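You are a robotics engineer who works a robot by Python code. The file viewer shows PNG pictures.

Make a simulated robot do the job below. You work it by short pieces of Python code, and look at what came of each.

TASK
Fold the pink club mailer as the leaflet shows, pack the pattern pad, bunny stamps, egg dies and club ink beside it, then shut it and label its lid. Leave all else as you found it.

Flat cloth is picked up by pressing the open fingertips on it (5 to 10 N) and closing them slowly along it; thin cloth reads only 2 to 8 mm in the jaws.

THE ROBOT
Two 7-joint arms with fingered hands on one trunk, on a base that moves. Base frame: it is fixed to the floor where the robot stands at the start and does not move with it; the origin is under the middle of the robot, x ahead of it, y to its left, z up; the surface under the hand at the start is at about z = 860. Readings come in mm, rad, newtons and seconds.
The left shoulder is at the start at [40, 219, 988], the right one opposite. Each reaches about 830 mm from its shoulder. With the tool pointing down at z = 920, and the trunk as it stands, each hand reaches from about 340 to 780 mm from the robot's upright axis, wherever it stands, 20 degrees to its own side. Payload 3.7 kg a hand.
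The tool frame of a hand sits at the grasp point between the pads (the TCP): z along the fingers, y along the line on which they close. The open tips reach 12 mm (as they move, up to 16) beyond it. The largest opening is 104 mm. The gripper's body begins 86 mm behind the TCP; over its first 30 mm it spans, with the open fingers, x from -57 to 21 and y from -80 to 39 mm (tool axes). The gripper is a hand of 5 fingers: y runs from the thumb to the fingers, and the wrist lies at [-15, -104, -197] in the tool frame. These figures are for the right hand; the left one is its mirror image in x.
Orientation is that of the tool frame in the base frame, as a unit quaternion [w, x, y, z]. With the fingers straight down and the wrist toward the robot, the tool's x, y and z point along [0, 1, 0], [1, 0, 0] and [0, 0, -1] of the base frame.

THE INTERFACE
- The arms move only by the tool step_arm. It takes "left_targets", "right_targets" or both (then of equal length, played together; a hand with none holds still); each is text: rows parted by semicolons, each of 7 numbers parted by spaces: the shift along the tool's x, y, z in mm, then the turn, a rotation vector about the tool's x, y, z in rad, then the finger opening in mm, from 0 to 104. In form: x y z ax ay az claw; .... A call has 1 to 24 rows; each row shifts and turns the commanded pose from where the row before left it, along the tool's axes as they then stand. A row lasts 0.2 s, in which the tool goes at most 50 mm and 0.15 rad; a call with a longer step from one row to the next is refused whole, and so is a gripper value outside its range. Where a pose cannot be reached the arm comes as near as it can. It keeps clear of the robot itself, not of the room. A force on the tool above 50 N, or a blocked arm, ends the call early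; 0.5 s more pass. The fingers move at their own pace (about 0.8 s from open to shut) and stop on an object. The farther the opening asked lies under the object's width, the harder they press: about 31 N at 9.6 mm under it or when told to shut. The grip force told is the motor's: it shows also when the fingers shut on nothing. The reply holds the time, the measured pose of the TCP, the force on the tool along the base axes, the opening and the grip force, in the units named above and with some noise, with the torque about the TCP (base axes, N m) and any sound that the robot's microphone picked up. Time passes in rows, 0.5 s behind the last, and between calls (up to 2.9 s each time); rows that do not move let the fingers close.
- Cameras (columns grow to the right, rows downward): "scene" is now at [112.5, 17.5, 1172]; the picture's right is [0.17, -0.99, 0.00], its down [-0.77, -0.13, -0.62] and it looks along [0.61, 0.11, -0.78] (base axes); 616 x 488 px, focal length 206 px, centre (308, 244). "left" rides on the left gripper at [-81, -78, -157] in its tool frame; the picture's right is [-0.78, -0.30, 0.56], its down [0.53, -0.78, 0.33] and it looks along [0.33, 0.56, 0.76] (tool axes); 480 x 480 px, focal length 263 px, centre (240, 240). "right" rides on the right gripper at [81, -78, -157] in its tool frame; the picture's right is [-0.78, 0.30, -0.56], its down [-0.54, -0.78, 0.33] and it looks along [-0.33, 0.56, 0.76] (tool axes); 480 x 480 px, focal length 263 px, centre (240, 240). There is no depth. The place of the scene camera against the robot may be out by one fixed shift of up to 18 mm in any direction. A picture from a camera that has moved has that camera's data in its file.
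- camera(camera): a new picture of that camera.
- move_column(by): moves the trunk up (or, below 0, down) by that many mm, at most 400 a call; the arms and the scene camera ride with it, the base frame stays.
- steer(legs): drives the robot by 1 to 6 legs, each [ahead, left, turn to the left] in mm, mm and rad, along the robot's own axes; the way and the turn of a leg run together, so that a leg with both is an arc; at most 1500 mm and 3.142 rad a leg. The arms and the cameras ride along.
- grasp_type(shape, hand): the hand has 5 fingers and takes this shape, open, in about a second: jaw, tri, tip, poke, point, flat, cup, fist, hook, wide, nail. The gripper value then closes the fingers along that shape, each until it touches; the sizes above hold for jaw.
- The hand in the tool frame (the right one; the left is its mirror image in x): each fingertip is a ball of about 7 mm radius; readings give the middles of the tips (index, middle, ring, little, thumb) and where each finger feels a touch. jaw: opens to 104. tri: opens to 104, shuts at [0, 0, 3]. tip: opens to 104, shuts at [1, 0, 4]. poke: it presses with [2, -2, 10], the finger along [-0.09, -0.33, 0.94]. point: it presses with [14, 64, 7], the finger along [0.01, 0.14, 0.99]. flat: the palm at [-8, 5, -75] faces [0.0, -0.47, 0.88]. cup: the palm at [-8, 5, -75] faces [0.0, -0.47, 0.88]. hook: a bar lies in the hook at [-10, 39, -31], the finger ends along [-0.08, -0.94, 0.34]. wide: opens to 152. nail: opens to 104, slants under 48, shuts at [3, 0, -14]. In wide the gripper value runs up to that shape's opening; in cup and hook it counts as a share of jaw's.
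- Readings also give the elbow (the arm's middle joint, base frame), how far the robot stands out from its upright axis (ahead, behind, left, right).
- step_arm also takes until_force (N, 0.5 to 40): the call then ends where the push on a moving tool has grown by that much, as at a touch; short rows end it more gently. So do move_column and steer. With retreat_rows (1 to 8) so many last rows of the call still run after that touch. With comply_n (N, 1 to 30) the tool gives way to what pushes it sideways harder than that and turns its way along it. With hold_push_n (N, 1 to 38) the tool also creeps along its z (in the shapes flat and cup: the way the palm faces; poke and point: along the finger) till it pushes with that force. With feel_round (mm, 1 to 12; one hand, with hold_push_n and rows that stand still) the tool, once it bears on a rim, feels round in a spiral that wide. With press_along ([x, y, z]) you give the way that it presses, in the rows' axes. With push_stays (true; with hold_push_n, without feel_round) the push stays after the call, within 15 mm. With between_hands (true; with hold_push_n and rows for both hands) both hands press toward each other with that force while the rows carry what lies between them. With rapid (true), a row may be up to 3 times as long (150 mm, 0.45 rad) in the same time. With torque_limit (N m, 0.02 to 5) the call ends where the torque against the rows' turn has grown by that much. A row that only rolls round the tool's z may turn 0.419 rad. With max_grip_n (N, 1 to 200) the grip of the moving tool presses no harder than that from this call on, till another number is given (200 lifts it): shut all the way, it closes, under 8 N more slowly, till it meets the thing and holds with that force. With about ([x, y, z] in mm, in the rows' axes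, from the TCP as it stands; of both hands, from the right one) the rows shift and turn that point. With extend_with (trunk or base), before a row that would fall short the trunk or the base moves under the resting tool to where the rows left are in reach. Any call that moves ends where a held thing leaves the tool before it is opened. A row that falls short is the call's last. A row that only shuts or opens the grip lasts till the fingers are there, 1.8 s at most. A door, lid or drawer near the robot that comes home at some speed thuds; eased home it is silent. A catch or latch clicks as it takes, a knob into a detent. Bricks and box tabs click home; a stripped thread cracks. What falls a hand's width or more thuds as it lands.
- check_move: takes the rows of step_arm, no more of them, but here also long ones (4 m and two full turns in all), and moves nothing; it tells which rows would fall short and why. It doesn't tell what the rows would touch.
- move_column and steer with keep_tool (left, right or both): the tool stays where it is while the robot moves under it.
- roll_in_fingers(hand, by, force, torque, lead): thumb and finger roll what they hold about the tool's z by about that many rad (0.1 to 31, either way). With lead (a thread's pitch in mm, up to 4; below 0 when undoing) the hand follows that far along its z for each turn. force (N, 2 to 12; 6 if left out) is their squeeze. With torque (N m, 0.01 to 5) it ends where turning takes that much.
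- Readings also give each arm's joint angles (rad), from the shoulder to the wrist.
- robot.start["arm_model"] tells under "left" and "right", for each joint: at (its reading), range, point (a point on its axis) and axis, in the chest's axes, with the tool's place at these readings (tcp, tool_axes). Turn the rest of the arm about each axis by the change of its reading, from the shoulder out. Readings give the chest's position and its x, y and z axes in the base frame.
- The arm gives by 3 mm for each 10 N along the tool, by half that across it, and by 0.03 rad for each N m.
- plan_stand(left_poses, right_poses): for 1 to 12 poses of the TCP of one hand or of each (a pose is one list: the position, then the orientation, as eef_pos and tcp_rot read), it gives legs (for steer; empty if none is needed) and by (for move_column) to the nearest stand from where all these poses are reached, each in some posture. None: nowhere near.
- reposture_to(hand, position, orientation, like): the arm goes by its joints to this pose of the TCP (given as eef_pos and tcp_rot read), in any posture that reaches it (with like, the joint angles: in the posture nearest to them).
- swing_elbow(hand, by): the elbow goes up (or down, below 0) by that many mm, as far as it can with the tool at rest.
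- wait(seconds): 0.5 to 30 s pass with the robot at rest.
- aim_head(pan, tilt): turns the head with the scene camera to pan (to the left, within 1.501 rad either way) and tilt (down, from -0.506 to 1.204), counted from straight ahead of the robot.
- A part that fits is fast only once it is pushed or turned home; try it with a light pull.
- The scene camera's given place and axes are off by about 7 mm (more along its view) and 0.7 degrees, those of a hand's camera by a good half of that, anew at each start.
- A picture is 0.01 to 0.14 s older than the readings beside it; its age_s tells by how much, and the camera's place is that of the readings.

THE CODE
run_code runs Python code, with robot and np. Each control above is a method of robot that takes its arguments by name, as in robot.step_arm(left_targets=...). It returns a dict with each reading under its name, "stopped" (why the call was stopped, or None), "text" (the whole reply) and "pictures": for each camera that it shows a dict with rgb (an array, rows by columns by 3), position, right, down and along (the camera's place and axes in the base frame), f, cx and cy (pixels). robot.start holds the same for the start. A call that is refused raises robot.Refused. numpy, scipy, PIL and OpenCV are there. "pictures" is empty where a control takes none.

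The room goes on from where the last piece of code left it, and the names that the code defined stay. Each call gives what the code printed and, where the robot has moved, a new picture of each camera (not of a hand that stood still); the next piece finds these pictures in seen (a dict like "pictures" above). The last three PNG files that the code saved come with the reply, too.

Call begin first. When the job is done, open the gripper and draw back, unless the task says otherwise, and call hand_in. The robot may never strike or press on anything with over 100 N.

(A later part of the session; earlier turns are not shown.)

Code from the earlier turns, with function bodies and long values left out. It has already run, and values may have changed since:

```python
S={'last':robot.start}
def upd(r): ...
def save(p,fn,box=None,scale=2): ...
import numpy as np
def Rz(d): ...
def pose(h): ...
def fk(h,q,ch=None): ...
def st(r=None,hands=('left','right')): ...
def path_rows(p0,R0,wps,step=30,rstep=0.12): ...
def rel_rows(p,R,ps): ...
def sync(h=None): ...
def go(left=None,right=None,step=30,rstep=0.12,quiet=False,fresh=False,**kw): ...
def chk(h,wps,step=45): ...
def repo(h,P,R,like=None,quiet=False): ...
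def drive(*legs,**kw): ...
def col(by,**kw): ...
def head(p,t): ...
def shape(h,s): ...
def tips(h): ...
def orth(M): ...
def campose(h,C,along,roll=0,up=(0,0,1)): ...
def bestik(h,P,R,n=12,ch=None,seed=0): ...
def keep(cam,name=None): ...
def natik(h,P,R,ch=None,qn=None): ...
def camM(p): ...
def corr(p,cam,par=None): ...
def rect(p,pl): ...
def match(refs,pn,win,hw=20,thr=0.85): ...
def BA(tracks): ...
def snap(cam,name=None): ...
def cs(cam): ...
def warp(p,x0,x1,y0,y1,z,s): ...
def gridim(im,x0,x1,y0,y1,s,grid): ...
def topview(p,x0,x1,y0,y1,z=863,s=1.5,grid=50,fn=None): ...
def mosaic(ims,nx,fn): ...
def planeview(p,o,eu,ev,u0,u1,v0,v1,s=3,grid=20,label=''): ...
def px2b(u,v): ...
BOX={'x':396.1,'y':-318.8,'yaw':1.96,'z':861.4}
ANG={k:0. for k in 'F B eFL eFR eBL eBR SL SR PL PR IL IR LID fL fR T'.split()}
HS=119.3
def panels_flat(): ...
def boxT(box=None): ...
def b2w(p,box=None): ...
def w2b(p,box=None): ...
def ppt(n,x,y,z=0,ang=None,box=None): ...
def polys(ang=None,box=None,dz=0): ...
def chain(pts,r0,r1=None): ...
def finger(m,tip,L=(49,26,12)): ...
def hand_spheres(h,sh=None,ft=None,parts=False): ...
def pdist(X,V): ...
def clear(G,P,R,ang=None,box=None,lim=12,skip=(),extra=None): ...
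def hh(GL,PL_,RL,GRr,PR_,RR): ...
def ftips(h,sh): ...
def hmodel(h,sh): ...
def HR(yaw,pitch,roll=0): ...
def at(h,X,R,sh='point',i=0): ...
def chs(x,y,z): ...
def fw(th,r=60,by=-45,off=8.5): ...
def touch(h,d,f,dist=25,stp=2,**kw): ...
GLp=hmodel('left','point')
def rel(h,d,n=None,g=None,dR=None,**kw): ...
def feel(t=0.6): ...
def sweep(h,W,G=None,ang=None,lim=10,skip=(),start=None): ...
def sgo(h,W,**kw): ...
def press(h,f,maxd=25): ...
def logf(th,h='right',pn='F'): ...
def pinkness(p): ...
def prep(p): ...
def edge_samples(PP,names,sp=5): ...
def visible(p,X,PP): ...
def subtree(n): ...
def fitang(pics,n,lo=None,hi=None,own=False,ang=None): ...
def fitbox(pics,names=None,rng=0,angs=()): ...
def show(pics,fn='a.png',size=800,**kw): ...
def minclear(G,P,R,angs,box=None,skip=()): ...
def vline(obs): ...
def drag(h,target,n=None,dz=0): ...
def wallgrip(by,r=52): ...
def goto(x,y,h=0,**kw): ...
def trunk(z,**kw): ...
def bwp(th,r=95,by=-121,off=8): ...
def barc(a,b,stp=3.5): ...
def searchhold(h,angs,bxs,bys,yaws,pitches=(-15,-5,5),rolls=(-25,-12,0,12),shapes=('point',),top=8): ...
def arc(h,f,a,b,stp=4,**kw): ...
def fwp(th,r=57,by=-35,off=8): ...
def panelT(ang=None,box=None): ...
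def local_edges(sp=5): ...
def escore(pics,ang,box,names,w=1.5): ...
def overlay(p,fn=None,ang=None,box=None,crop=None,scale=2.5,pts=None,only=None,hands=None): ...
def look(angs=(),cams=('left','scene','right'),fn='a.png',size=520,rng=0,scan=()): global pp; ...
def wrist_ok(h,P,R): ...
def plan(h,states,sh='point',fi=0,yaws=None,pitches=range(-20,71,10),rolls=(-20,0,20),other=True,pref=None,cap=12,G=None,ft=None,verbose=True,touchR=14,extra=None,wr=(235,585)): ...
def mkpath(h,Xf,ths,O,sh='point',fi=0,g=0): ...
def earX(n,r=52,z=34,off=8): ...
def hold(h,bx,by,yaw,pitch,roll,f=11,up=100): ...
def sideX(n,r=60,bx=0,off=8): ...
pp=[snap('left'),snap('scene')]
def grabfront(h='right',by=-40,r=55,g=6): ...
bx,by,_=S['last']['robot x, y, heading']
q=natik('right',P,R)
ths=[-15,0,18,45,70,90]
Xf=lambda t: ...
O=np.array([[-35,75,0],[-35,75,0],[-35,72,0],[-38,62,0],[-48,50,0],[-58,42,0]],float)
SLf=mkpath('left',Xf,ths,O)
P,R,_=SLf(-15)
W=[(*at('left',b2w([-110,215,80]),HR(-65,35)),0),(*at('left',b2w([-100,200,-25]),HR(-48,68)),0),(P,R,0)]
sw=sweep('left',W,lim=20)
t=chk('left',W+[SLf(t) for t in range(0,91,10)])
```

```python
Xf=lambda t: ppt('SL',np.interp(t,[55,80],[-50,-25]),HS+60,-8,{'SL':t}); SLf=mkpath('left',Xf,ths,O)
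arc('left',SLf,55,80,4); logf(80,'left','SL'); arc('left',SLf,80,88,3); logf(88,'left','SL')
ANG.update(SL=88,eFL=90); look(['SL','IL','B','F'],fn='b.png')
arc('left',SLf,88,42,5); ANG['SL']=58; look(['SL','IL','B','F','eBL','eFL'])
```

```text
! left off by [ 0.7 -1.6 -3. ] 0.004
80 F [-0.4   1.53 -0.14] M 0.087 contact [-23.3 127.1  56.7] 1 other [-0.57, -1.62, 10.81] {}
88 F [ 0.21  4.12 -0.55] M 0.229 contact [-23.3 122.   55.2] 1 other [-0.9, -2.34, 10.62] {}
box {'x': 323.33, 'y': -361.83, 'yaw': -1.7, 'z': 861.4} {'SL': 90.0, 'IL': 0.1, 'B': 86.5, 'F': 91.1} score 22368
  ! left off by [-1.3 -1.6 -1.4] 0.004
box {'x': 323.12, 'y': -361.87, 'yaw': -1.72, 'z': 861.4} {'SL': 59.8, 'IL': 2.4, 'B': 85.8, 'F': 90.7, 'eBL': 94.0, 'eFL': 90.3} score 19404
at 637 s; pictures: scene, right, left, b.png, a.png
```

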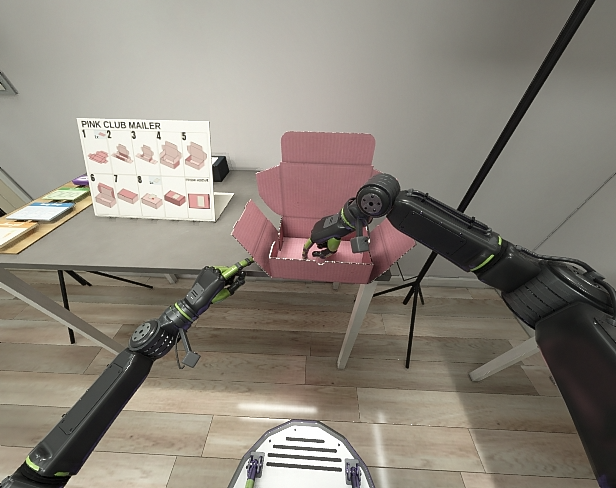

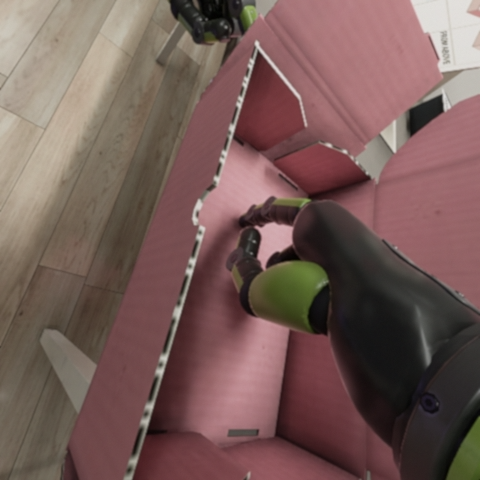

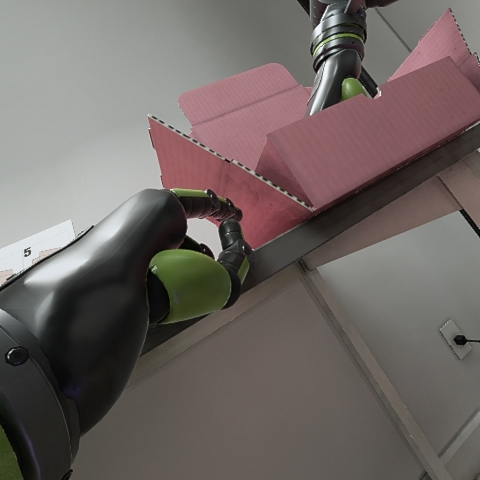

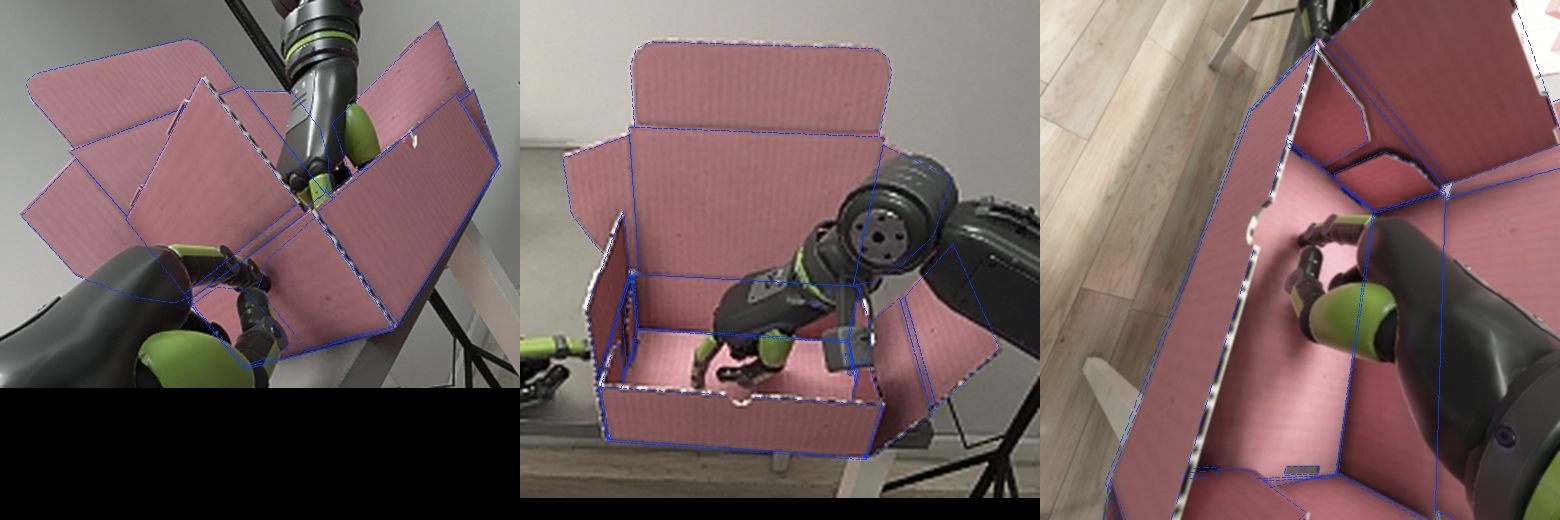

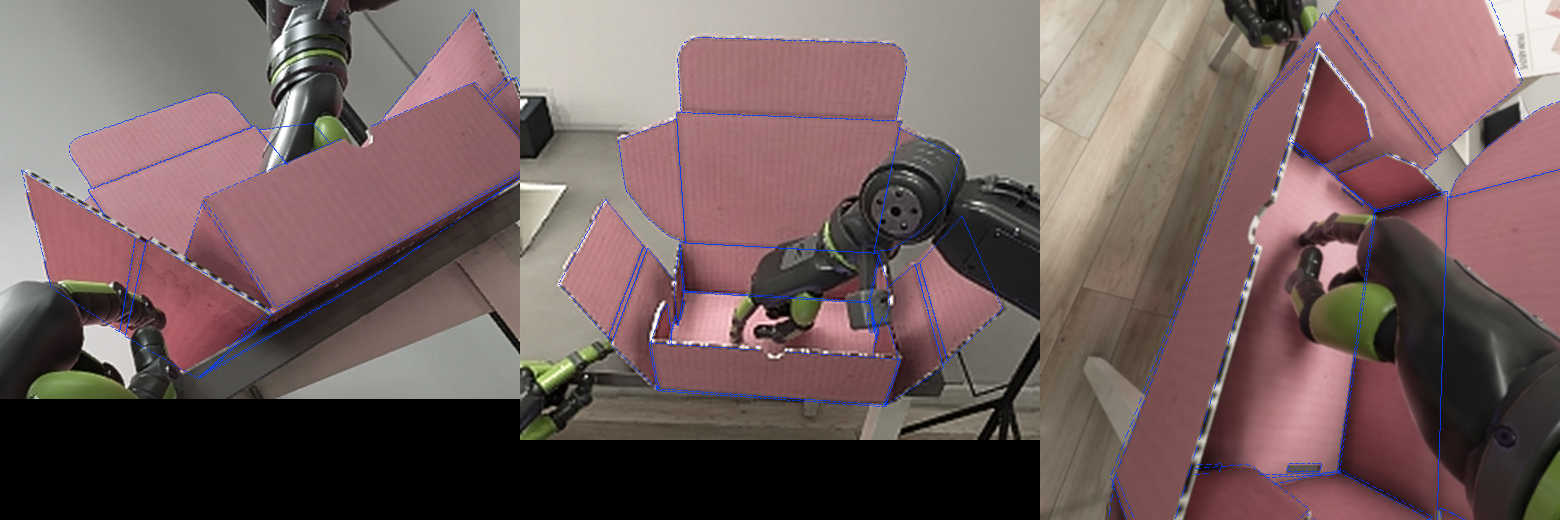

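```python
sync('left'); P,R=pose('left')
W=[(P+[-10,60,10],R,0),(*at('left',b2w([-40,290,130]),HR(-75,35)),0)]; print(sweep('left',W,lim=15)); sgo('left',W,fresh=True,quiet=True)
rel('right',[0,0,25],3,quiet=True)
goto(-150,-350,keep_tool='both'); shape('left','jaw'); head(0,0.8)
look(['SL','SR','B','F'])
hold('right',-5,-5,80,-10,-10,f=13,up=25)
def jawtips(h,w):
    f=np.array([[6,w/2+7,3.5],[-11,w/2+7,4],[-27.5,w/2+7.5,0],[-42.5,w/2+8-0.03*w,-12-0.065*w],[0,-w/2-7.5,2.5]])
    if h=='left': f[:,0]*=-1
    return f
def rollpose(h,s,psi,w,pitch,r=50,extra=0):
    """s: side wall angle; psi: total fold of spine+inner wall"""
    sy=1 if h=='left' else -1; a=np.radians(s); p=np.radians(psi+s-90)
    C=np.array([HS+75.5*np.cos(a)-3*np.sin(a),75.5*np.sin(a)+3*np.cos(a)])
    d=np.array([-np.sin(p),np.cos(p)]); n=np.array([np.cos(p),np.sin(p)])
    X=C+r*d+(8+3*abs(np.cos(np.radians(psi)))-extra)*n
    R=HR(BOX['yaw']-sy*90,pitch); Xw=b2w([3,sy*X[0],X[1]])
    return Xw-R@jawtips(h,w)[1],R,w
def thumb_b(h,ps): return np.round(w2b(ps[0]+ps[1]@jawtips(h,ps[2])[4]),1)
KEY=[(48,0,70,48),(60,0,70,48),(75,0,70,48),(89,5,70,46),(89,30,70,42),(89,60,70,36),(89,90,58,26),(89,105,52,17),(89,120,46,7),(89,140,36,-4),(89,160,23,-10),(89,180,9,-12)]
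Gr=hand_spheres('right')
for s_,psi,w,pt in KEY:
    ps=rollpose('left',s_,psi,w,pt); G=hand_spheres('left','jaw',jawtips('left',w))
    print(s_,psi,'thumb',thumb_b('left',ps),clear(G,ps[0],ps[1],{'SL':max(s_,60),'PL':psi/2,'IL':psi/2},lim=4),hh(G,ps[0],ps[1],Gr,*pose('right')))
print(chk('left',[rollpose('left',*k) for k in KEY]))
print(clear(Gr,*pose('right'),{'SL':90,'PL':50,'IL':50},lim=25))
```

```text
{'middle-table': 10.4, 'ring-table': 4.4, 'little-table': 2.9}
  ! left off by [ 3.4 -0.8 -0.3] 0.005
  ! right off by [-1.4 -2.1 -1.9] 0.003
base [-153.1, -353.4, -0.0] None
left jaw [[-6.0, 59.1, 2.9], [10.7, 50.1, 5.4], [26.8, 49.6, 2.9], [42.9, 46.2, -14.2], [-1.7, -53.3, 4.7]] 96.3 None
box {'x': 324.11, 'y': -361.03, 'yaw': -1.68, 'z': 861.4} {'SL': 60.9, 'SR': 57.1, 'B': 86.1, 'F': 90.8} score 19514
{}
  ! right off by [-0.1  1.7 14.7] 0.0
touch right stopped in row 10 (right hand): the force on the tool changed by as much as was asked; the commanded pose now lies on the row's line, as far along as the tool got tip [ 319.3 -367.1  869.5] F [0.4, -0.1, 0.4] {'right_touch': [[18.0, 67.6, 4.8], None, None, None, None]}
  ! right off by [-0.7  0.3  4.2] 0.012
  ! right off by [-0.9  0.3  6.4] 0.02
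  ! right off by [-0.1  1.   5.2] 0.028
press right [-1.25, -0.97, 11.94] [-6.6 -4.4  7.8]
48 0 thumb [ -8.  266.9  26.1] {} 204.5
60 0 thumb [ -8.  246.6  42.9] {'index-IL': -2.2, 'middle-IL': -3.8, 'ring-IL': -0.6} 188.9
75 0 thumb [ -8.  217.2  57.4] {'index-IL': -0.2, 'middle-IL': -0.7, 'ring-IL': 1.3} 166.3
89 5 thumb [ -8.  184.9  66.4] {'index-IL': -0.3, 'middle-IL': -0.7, 'ring-IL': 2.1} 137.2
89 30 thumb [ -8.  166.4  69. ] {'index-IL': -1.2, 'middle-IL': -1.7, 'ring-IL': 2.0} 115.8
89 60 thumb [ -8.  148.9  61. ] {'index-IL': -2.3, 'middle-IL': -2.8, 'ring-IL': 1.2} 88.8
89 90 thumb [ -8.  133.6  54. ] {'index-IL': -3.5, 'middle-IL': -3.9, 'ring-IL': -0.1, 'thumb-SL': 3.8} 68.2
89 105 thumb [ -8. 131.  54.] {'index-IL': -2.5, 'middle-IL': -2.9, 'ring-IL': 0.8, 'thumb-SL': 1.3} 62.7
89 120 thumb [ -8.  129.5  53.7] {'index-IL': -1.6, 'middle-IL': -2.0, 'ring-IL': 1.5, 'thumb-eFL': 2.8, 'thumb-SL': -0.2, 'thumb-PL': 3.9} 57.8
89 140 thumb [ -8.  127.3  49.6] {'index-IL': -0.7, 'middle-IL': -1.0, 'ring-IL': 2.2, 'thumb-eFL': 0.6, 'thumb-SL': -2.4, 'thumb-PL': -0.9} 55.1
89 160 thumb [ -8.  126.3  40.7] {'index-IL': -0.2, 'middle-IL': -0.5, 'ring-IL': 2.0, 'thumb-eFL': -0.5, 'thumb-SL': -3.2, 'thumb-PL': -2.7, 'thumb-IL': 3.1} 56.5
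89 180 thumb [ -8.  128.4  32.1] {'index-eFL': 3.1, 'index-IL': -0.4, 'middle-eBL': -0.1, 'middle-IL': -0.5, 'ring-eBL': 0.4, 'ring-IL': 0.9, 'little-IL': 3.9, 'thumb-eFL': 1.7, 'thumb-SL': -0.9, 'thumb-PL': 2.1} 68.3
every row is in reach
left fingertips at the last pose, as now bent (base frame): [[312.0, -300.0, 878.0], [329.0, -302.0, 877.0], [346.0, -305.0, 881.0], [361.0, -306.0, 900.0], [322.0, -187.0, 904.0]]
{'index-base': -0.7, 'index-table': 2.2, 'thumb-base': 22.5, 'thumb-eFR': 21.9}
at 653 s; pictures: scene, right, left, a.png
```

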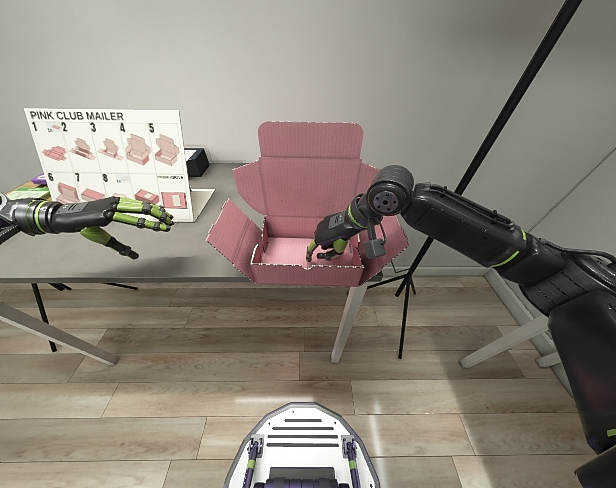

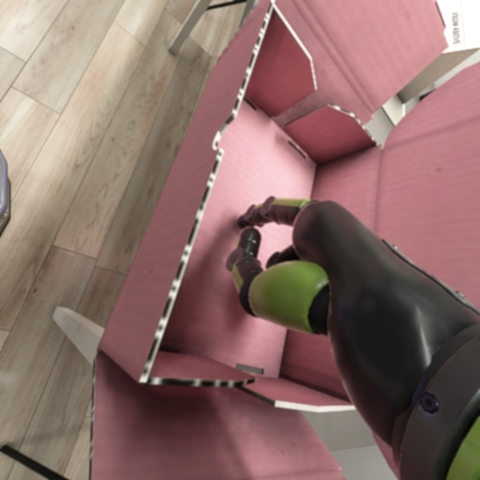

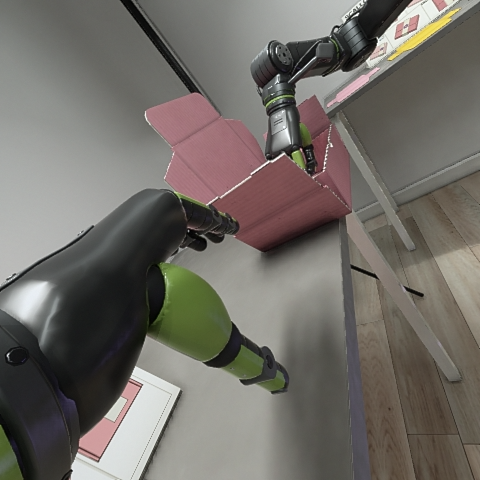

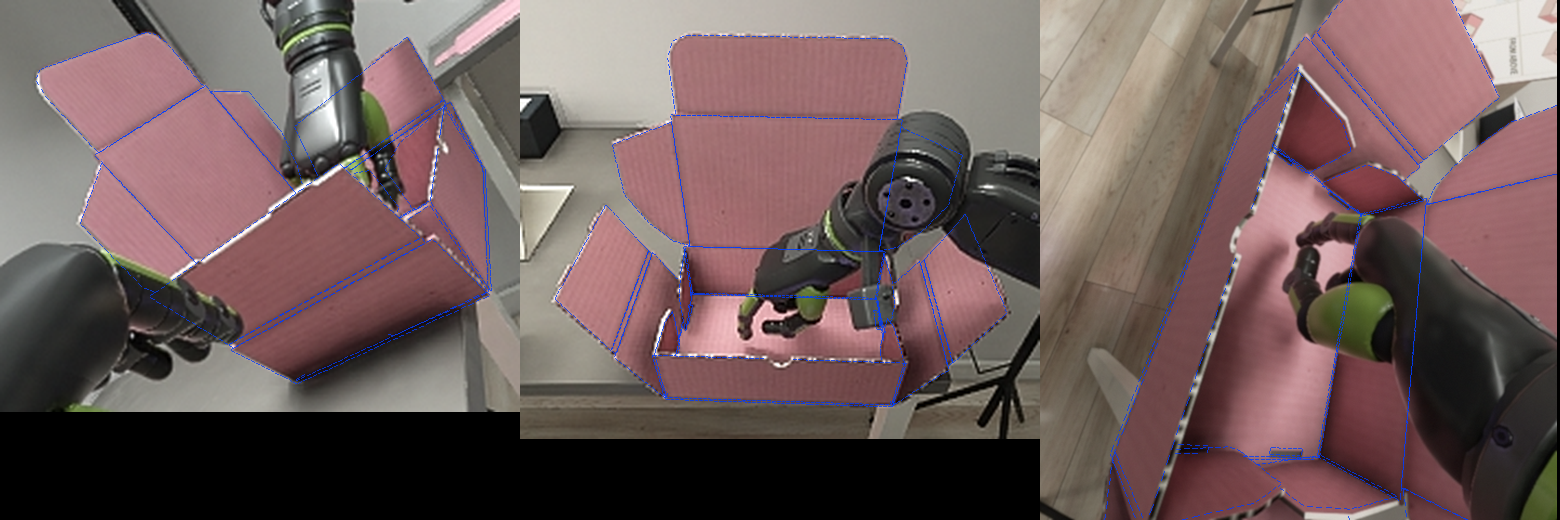

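```python
def rollseg(h,k0,k1,n,**kw):
    W=[]; w0=k0[2]
    for i in range(1,n+1):
        k=[a+(b-a)*i/n for a,b in zip(k0,k1)]; W.append(rollpose(h,*k)+(1,))
    r=go(**{h:W},quiet=True,**kw); return r
def rep(h):
    r=upd(robot.wait(seconds=0.6)); P,R=pose(h); o='left' if h=='right' else 'right'
    tt=r.get(h+'_touch') or [None]*5
    print('F',np.round(np.array(r[h+'_mean force'])@Rz(BOX['yaw']),1),'w',r[h+'_gripper_width'],'g',r[h+'_grasp_force'],'mid',np.round(w2b(tips(h)[1])),'th',np.round(w2b(tips(h)[4])),'touch',[None if t is None else np.round(w2b(P+R@np.array(t))).tolist() for t in tt],'other',r[o+'_mean force'])
    snd(r)
SOUND=[]
def snd(r): pass
_upd0=upd
def upd(r):
    if r is not None:
        if 'left_eef_pos' in r: S['last']=r
        for k,v in r.items():
            if 'sound' in k or 'hear' in k: print('  SOUND',k,v); SOUND.append((r.get('t'),v))
    return r
ps=rollpose('left',*KEY[0]); go(left=[(ps[0]+[0,10,5],ps[1],70,5)],fresh=True,quiet=True,max_grip_n=12); go(left=[ps],fresh=True,quiet=True)
for i in range(0,6):
    rollseg('left',KEY[i],KEY[i+1],4 if i==5 else 6); rep('left')
ANG.update(SL=89,PL=45,IL=45); look(['SL','PL','IL','B'])
```

```text
! left off by [ 2.1 -1.7  1.2] 0.004
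  ! left off by [-2.5  2.9 -0.4] 0.004
F [ 0.  -0.2 -0.1] w 72.0 g 0.1 mid [  1. 192. 104.] th [ -9. 249.  41.] touch [None, None, None, None, None] other [-1.78, -1.41, 11.88]
F [ 0.1  0.3 -0.1] w 71.8 g 0.1 mid [  1. 160. 119.] th [ -9. 217.  56.] touch [None, None, None, None, None] other [-1.91, -1.31, 12.44]
  ! left off by [-0.9  3.4 -1.8] 0.005
F [ 0.3  0.6 -0.2] w 70.7 g 0.1 mid [  2. 128. 125.] th [ -9. 187.  63.] touch [[-19.0, 121.0, 122.0], None, None, None, None] other [-1.87, -1.32, 12.32]
  ! left off by [-1.6  2.4 -1.7] 0.005
F [-0.9  2.1  0.4] w 71.9 g 0.1 mid [  1. 106. 122.] th [ -9. 168.  66.] touch [[-20.0, 98.0, 120.0], None, None, None, None] other [-1.67, -0.82, 11.75]
  ! left off by [-2.4  1.6 -0.9] 0.01
F [0.1 2.4 1.8] w 71.5 g 0.2 mid [  0.  81. 108.] th [-10. 150.  58.] touch [None, [-1.0, 77.0, 102.0], None, None, None] other [-1.47, -1.35, 11.93]
  ! left off by [-1.   2.4 -0.2] 0.006
F [-0.7  0.1  2.2] w 57.8 g 0.0 mid [ 3. 71. 84.] th [ -9. 137.  53.] touch [None, [4.0, 67.0, 77.0], None, None, None] other [-1.12, -1.11, 11.03]
box {'x': 324.66, 'y': -362.71, 'yaw': -1.61, 'z': 861.4} {'SL': 90.0, 'PL': 51.2, 'IL': 42.3, 'B': 86.3} score 20467
at 668 s; pictures: scene, left, a.png
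```

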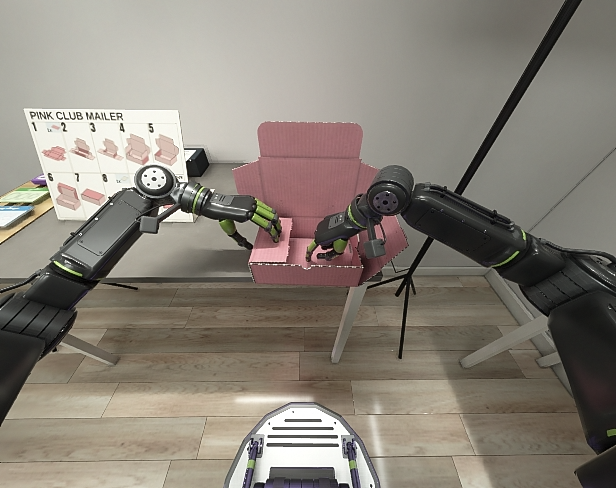

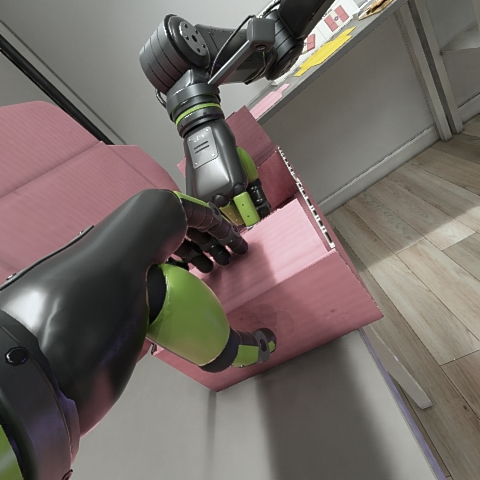

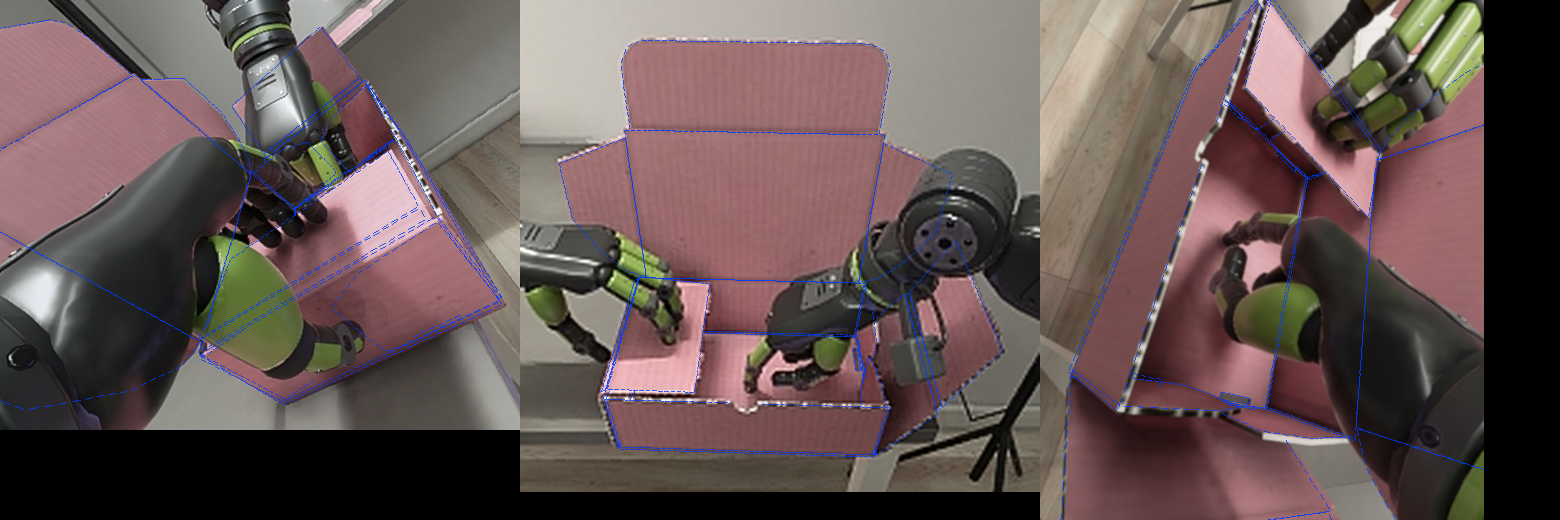

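```python
sync('left')
for i in range(6,9):
    rollseg('left',KEY[i],KEY[i+1],2 if i<8 else 3); rep('left')
ANG.update(SL=89,PL=75,IL=65); look(['SL','PL','IL','B'])
```

```text
F [-0.   0.5  1.6] w 51.4 g 0.1 mid [ 2. 66. 72.] th [ -9. 130.  53.] touch [None, [2.0, 63.0, 64.0], None, None, None] other [-0.95, -0.6, 11.73]
F [0.3 2.2 1.5] w 43.9 g 1.2 mid [ 3. 68. 61.] th [ -9. 129.  55.] touch [None, [4.0, 70.0, 52.0], None, None, [-8.0, 122.0, 54.0]] other [-1.24, -0.57, 11.03]
F [0.1 5.  4.6] w 36.9 g 1.6 mid [ 2. 76. 46.] th [ -9. 128.  51.] touch [[-15.0, 83.0, 43.0], [5.0, 79.0, 39.0], None, None, [-9.0, 122.0, 51.0]] other [-0.84, -0.77, 11.75]
box {'x': 323.79, 'y': -362.73, 'yaw': -1.28, 'z': 861.4} {'SL': 93.4, 'PL': 70.6, 'IL': 63.2, 'B': 86.5} score 16837
at 673 s; pictures: scene, right, left, a.png
```

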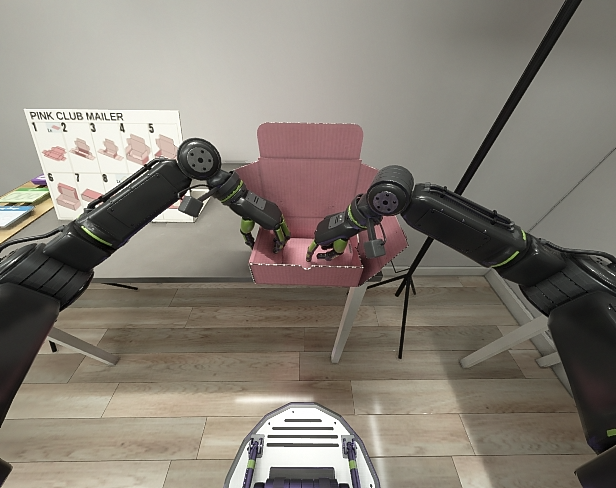

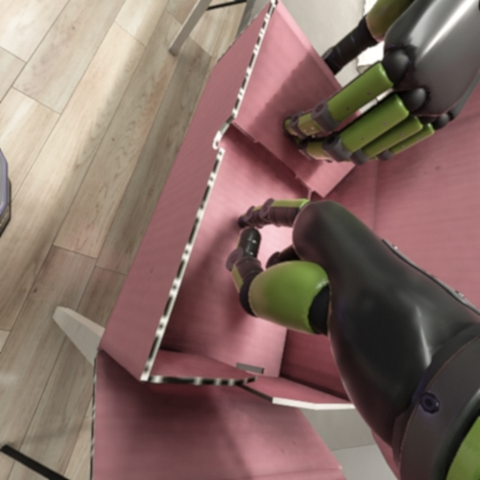

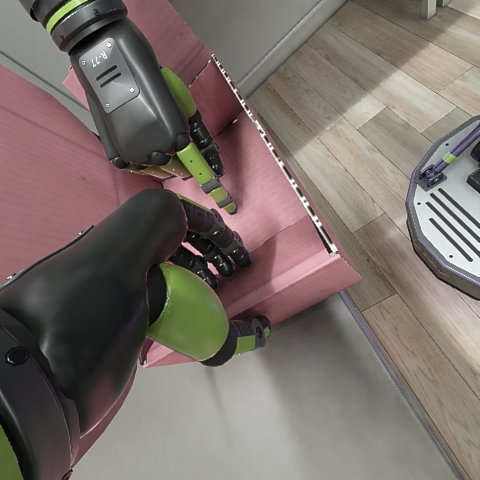

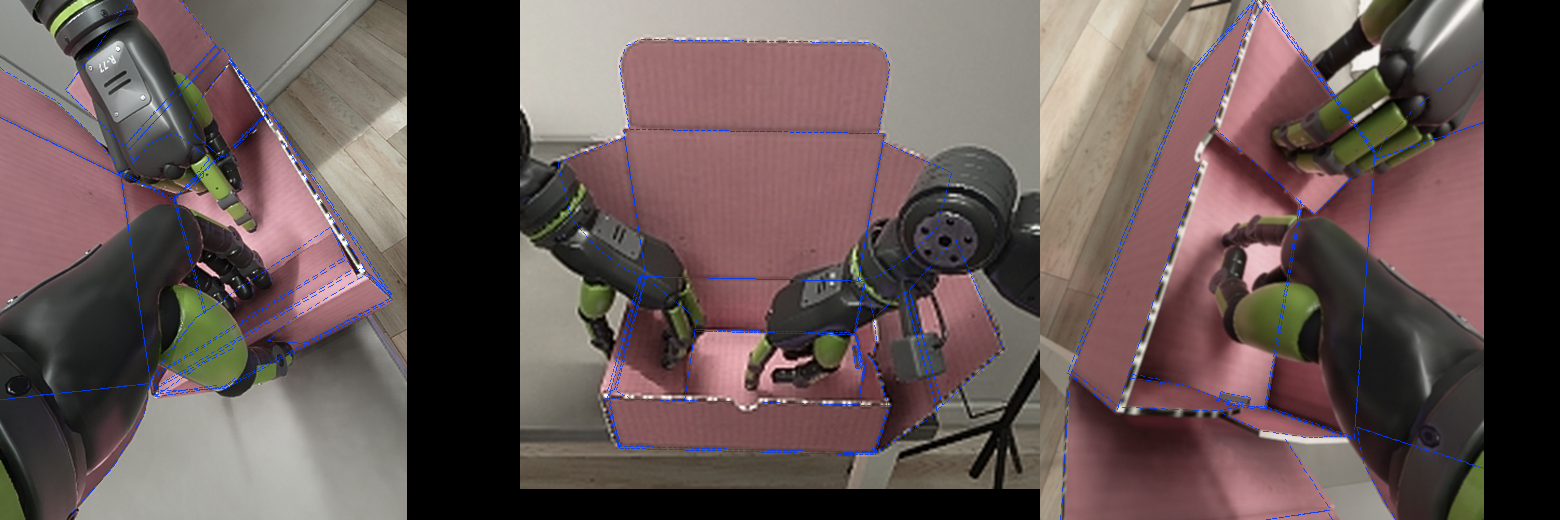

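```python
_rp=rollpose
OFF=np.array([0,1.5,0.])
def rollpose(h,*k,**kw):
    P,R,w=_rp(h,*k,**kw); return P+Rz(BOX['yaw'])@(OFF*[1,1 if h=='left' else -1,1]),R,w
BOX.update(x=324.3,y=-362.7,yaw=-1.5)
rollseg('left',KEY[9],KEY[10],4); rep('left')
rollseg('left',KEY[10],(89,170,16,-11),2); rep('left'); print(S['last']['text'][-300:])
ANG.update(SL=89,PL=87,IL=83); look(['SL','PL','IL','B'])
```

```text
F [-0.  6.  5.] w 25.4 g 10.7 mid [ 4. 94. 34.] th [ -8. 128.  41.] touch [[-14.0, 99.0, 33.0], [3.0, 99.0, 33.0], None, None, [-8.0, 122.0, 41.0]] other [-0.59, -0.78, 11.08]
  ! left off by [-0.4 -3.2  5.4] 0.008
F [ 0.3  1.  11. ] w 25.1 g 12.0 mid [ 2. 93. 34.] th [ -8. 128.  42.] touch [[-14.0, 98.0, 34.0], [6.0, 98.0, 30.0], None, None, [-8.0, 123.0, 42.0]] other [-0.5, -0.09, 10.71]
6.5, 1019.3]
trunk travel left (down, up): [-326.0, 146.0]
robot x, y, heading: [-153.1, -353.5, -0.0]
stands out: [538.0, 387.0, 453.0, 469.0]
chest position: [-152.5, -349.0, 1089.2]
chest axes: [[1.0, 0.0003, -0.0002], [-0.0003, 1.0, 0.0002], [0.0002, -0.0002, 1.0]]
head pan, tilt: [0.002, 0.801]
box {'x': 324.89, 'y': -361.29, 'yaw': -1.67, 'z': 861.4} {'SL': 90.4, 'PL': 94.8, 'IL': 90.3, 'B': 87.2} score 17022
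at 677 s; pictures: scene, left, a.png
```

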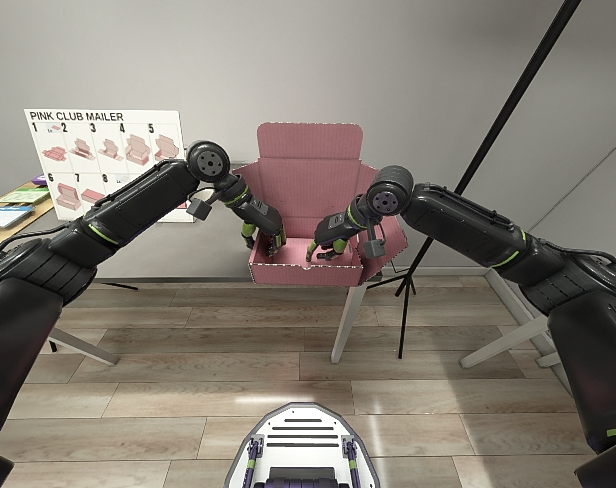

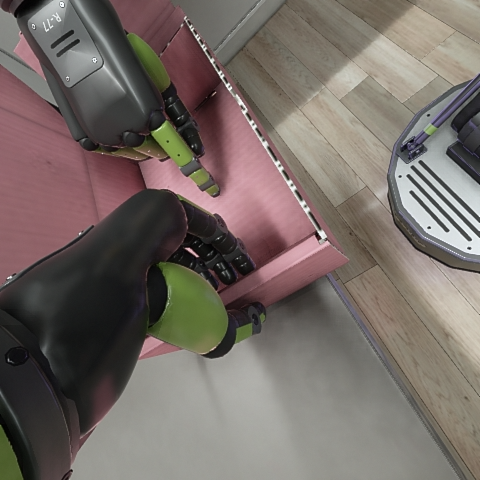

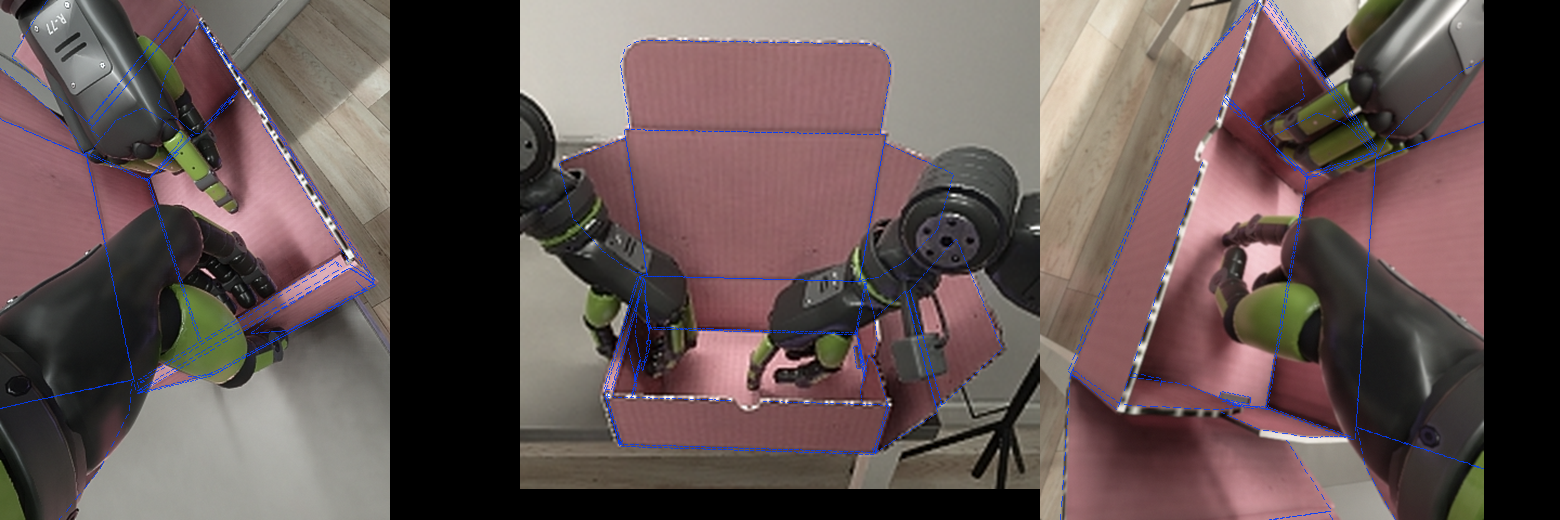

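```python
save(pp[2],'a.png',(150,0,400,230),5); save(pp[0],'b.png',(200,180,400,360),6); save(pp[1],'c.png',(235,195,325,295),10)
```

```text
at 677 s; pictures: a.png, b.png, c.png
```

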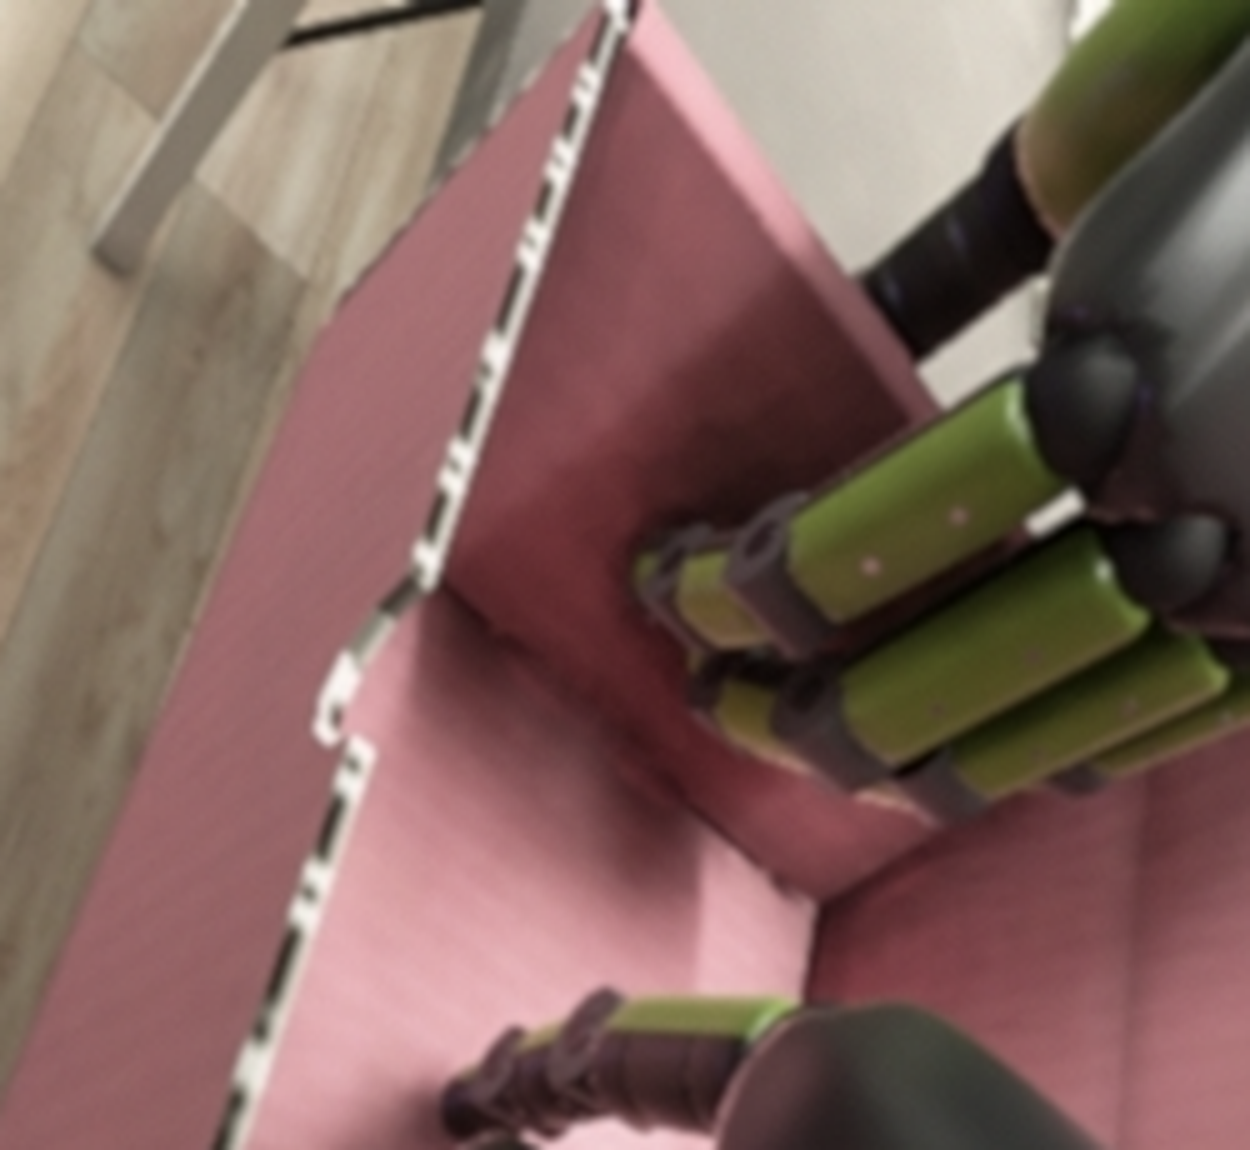

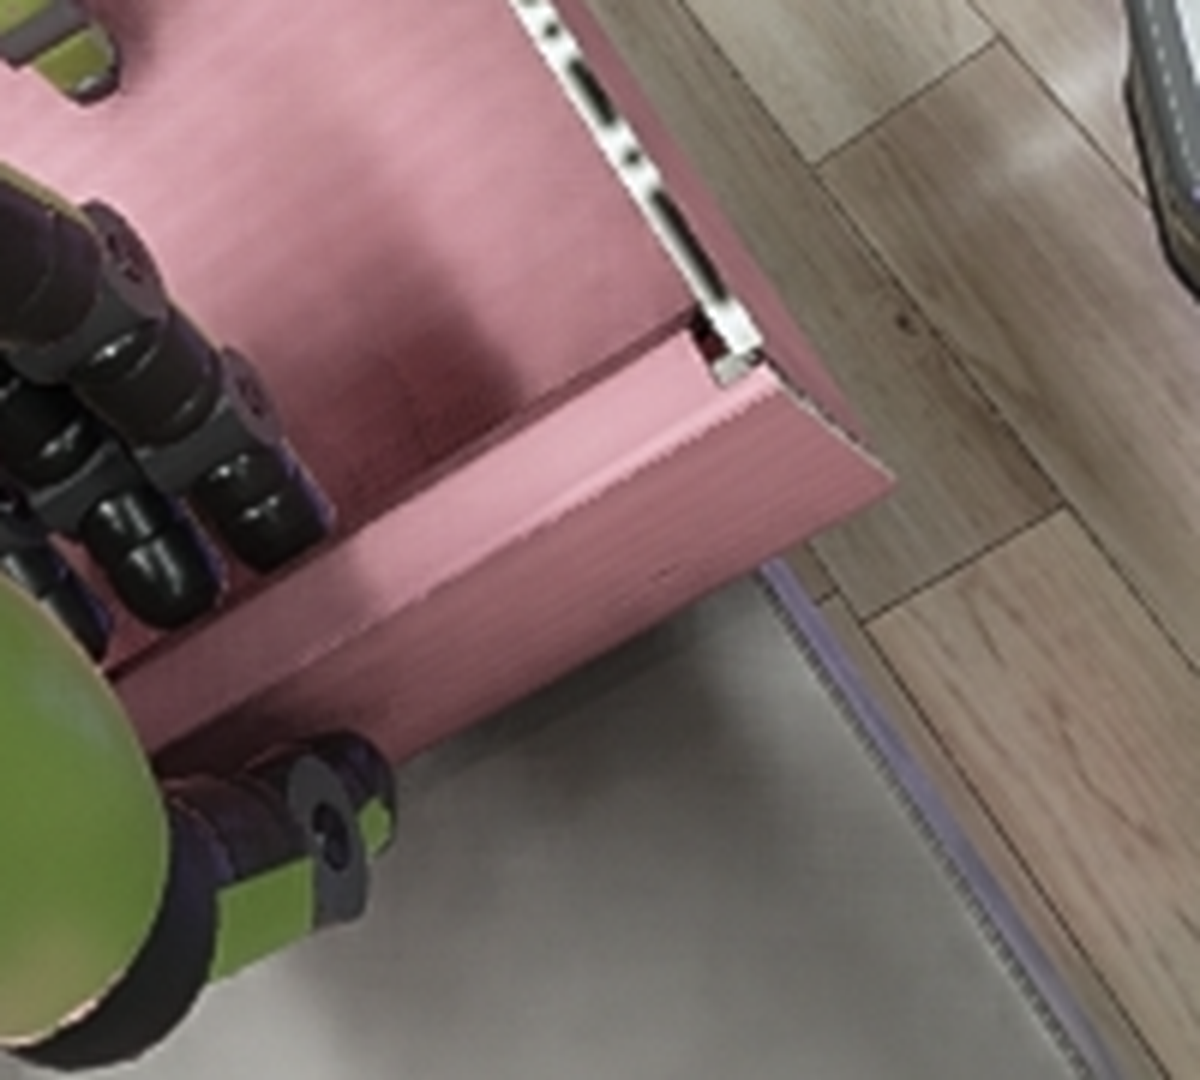

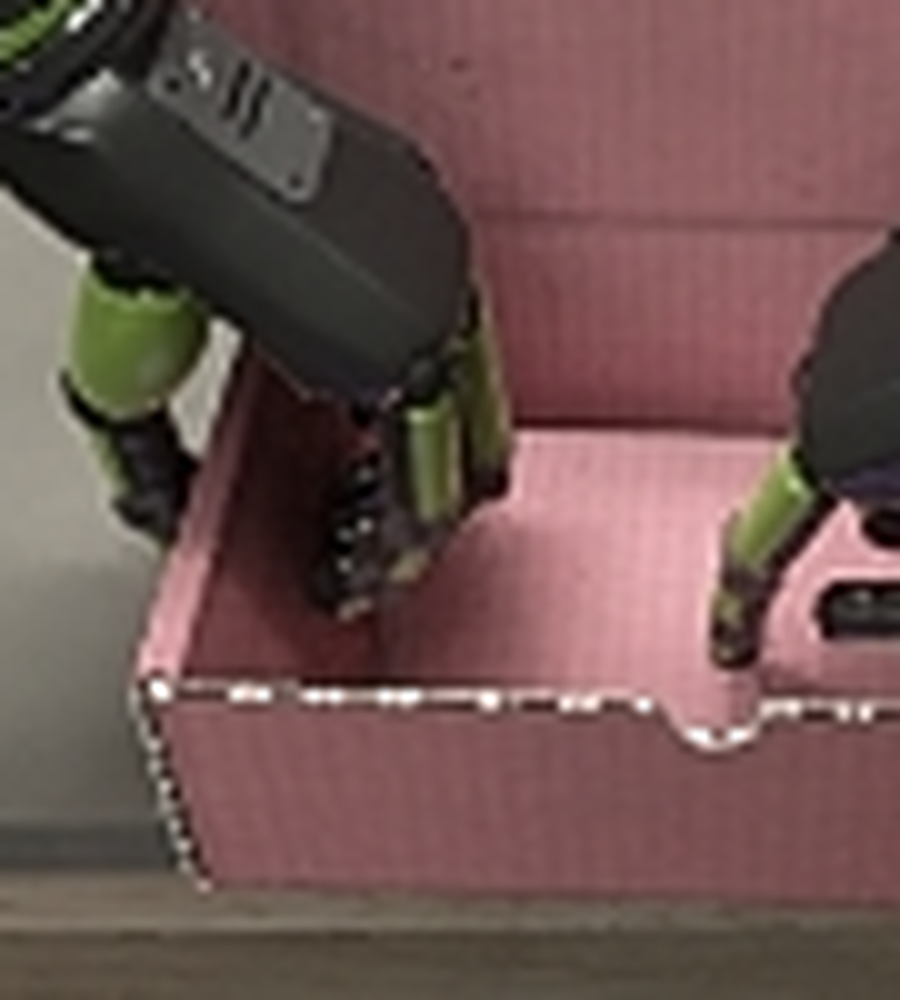

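```python
for i in range(4):
    rel('left',Rz(BOX['yaw'])@[0,0.7,2.2],2,g=9,quiet=True); rep('left')
    if S['last']['left_gripper_width']<14: break
```

```text
! left off by [-0.9 -3.2  2.4] 0.009
F [ 0.3 -1.7  8.3] w 23.1 g 11.7 mid [ 1. 92. 34.] th [-10. 126.  41.] touch [[-16.0, 97.0, 32.0], [5.0, 96.0, 28.0], None, None, [-9.0, 121.0, 41.0]] other [-0.13, 0.68, 10.59]
  ! left off by [-1.1 -3.7  0.5] 0.007
F [ 0.1 -2.2  5.6] w 22.5 g 12.2 mid [ 1. 92. 34.] th [-10. 127.  41.] touch [[-15.0, 98.0, 32.0], [4.0, 96.0, 29.0], None, None, [-10.0, 121.0, 41.0]] other [-0.5, 0.89, 10.24]
  ! left off by [-1.1 -2.4 -0.2] 0.004
F [-0.6 -2.5  1.7] w 22.3 g 12.3 mid [ 1. 94. 35.] th [-10. 127.  42.] touch [[-15.0, 99.0, 33.0], [4.0, 98.0, 30.0], None, None, [-10.0, 122.0, 43.0]] other [-0.52, 0.61, 10.52]
  ! left off by [ 0.3 -2.2 -2.3] 0.004
F [ 1.2 -2.8  0.2] w 22.9 g 11.7 mid [ 2. 95. 35.] th [ -9. 128.  43.] touch [[-14.0, 100.0, 35.0], [3.0, 99.0, 30.0], None, None, [-9.0, 123.0, 44.0]] other [-0.63, 0.94, 10.53]
at 682 s; pictures: scene, right
```

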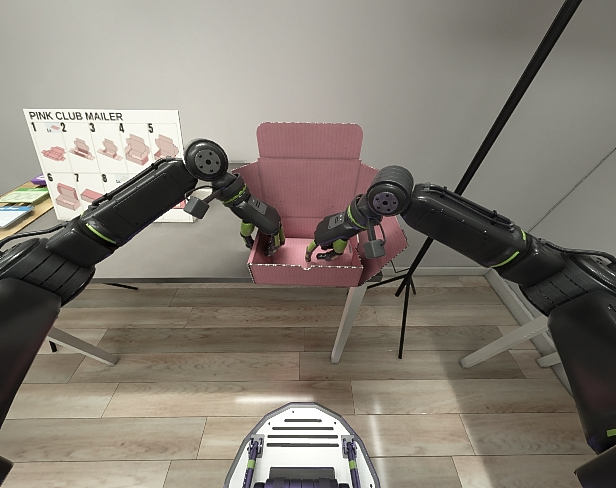

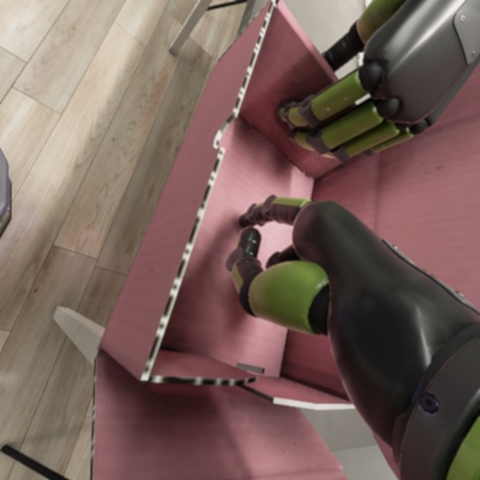

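```python
for gN in (17,22,28):
    r=rel('left',[0,0,0],4,g=0,quiet=True,max_grip_n=gN); print(r['text'].split('\n')[-1][:200]); rep('left')
    if S['last']['left_gripper_width']<14: break
```

```text
! left off by [-0.  -2.4 -2.3] 0.005
head pan, tilt: [0.002, 0.801]
F [ 0.7 -3.2  0.2] w 21.1 g 17.5 mid [ 3. 96. 36.] th [ -9. 127.  43.] touch [[-13.0, 101.0, 35.0], [4.0, 100.0, 29.0], None, None, [-9.0, 123.0, 43.0]] other [-0.95, 0.63, 11.4]
  ! left off by [-2.1 -1.7 -2.2] 0.007
head pan, tilt: [0.002, 0.801]
F [ 1.3  0.5 -0.2] w 16.3 g 22.8 mid [-1. 99. 36.] th [-11. 126.  44.] touch [[-17.0, 105.0, 36.0], [1.0, 104.0, 33.0], [16.0, 105.0, 40.0], None, [-11.0, 122.0, 43.0]] other [-1.7, -0.08, 12.0]
head pan, tilt: [0.002, 0.801]
F [-0.7  2.3 -0.3] w 7.9 g 28.1 mid [  2. 106.  38.] th [ -9. 125.  42.] touch [[-12.0, 110.0, 38.0], [2.0, 109.0, 38.0], [17.0, 110.0, 41.0], None, [-9.0, 119.0, 42.0]] other [-0.37, -1.5, 11.88]
at 689 s; pictures: scene, left
```

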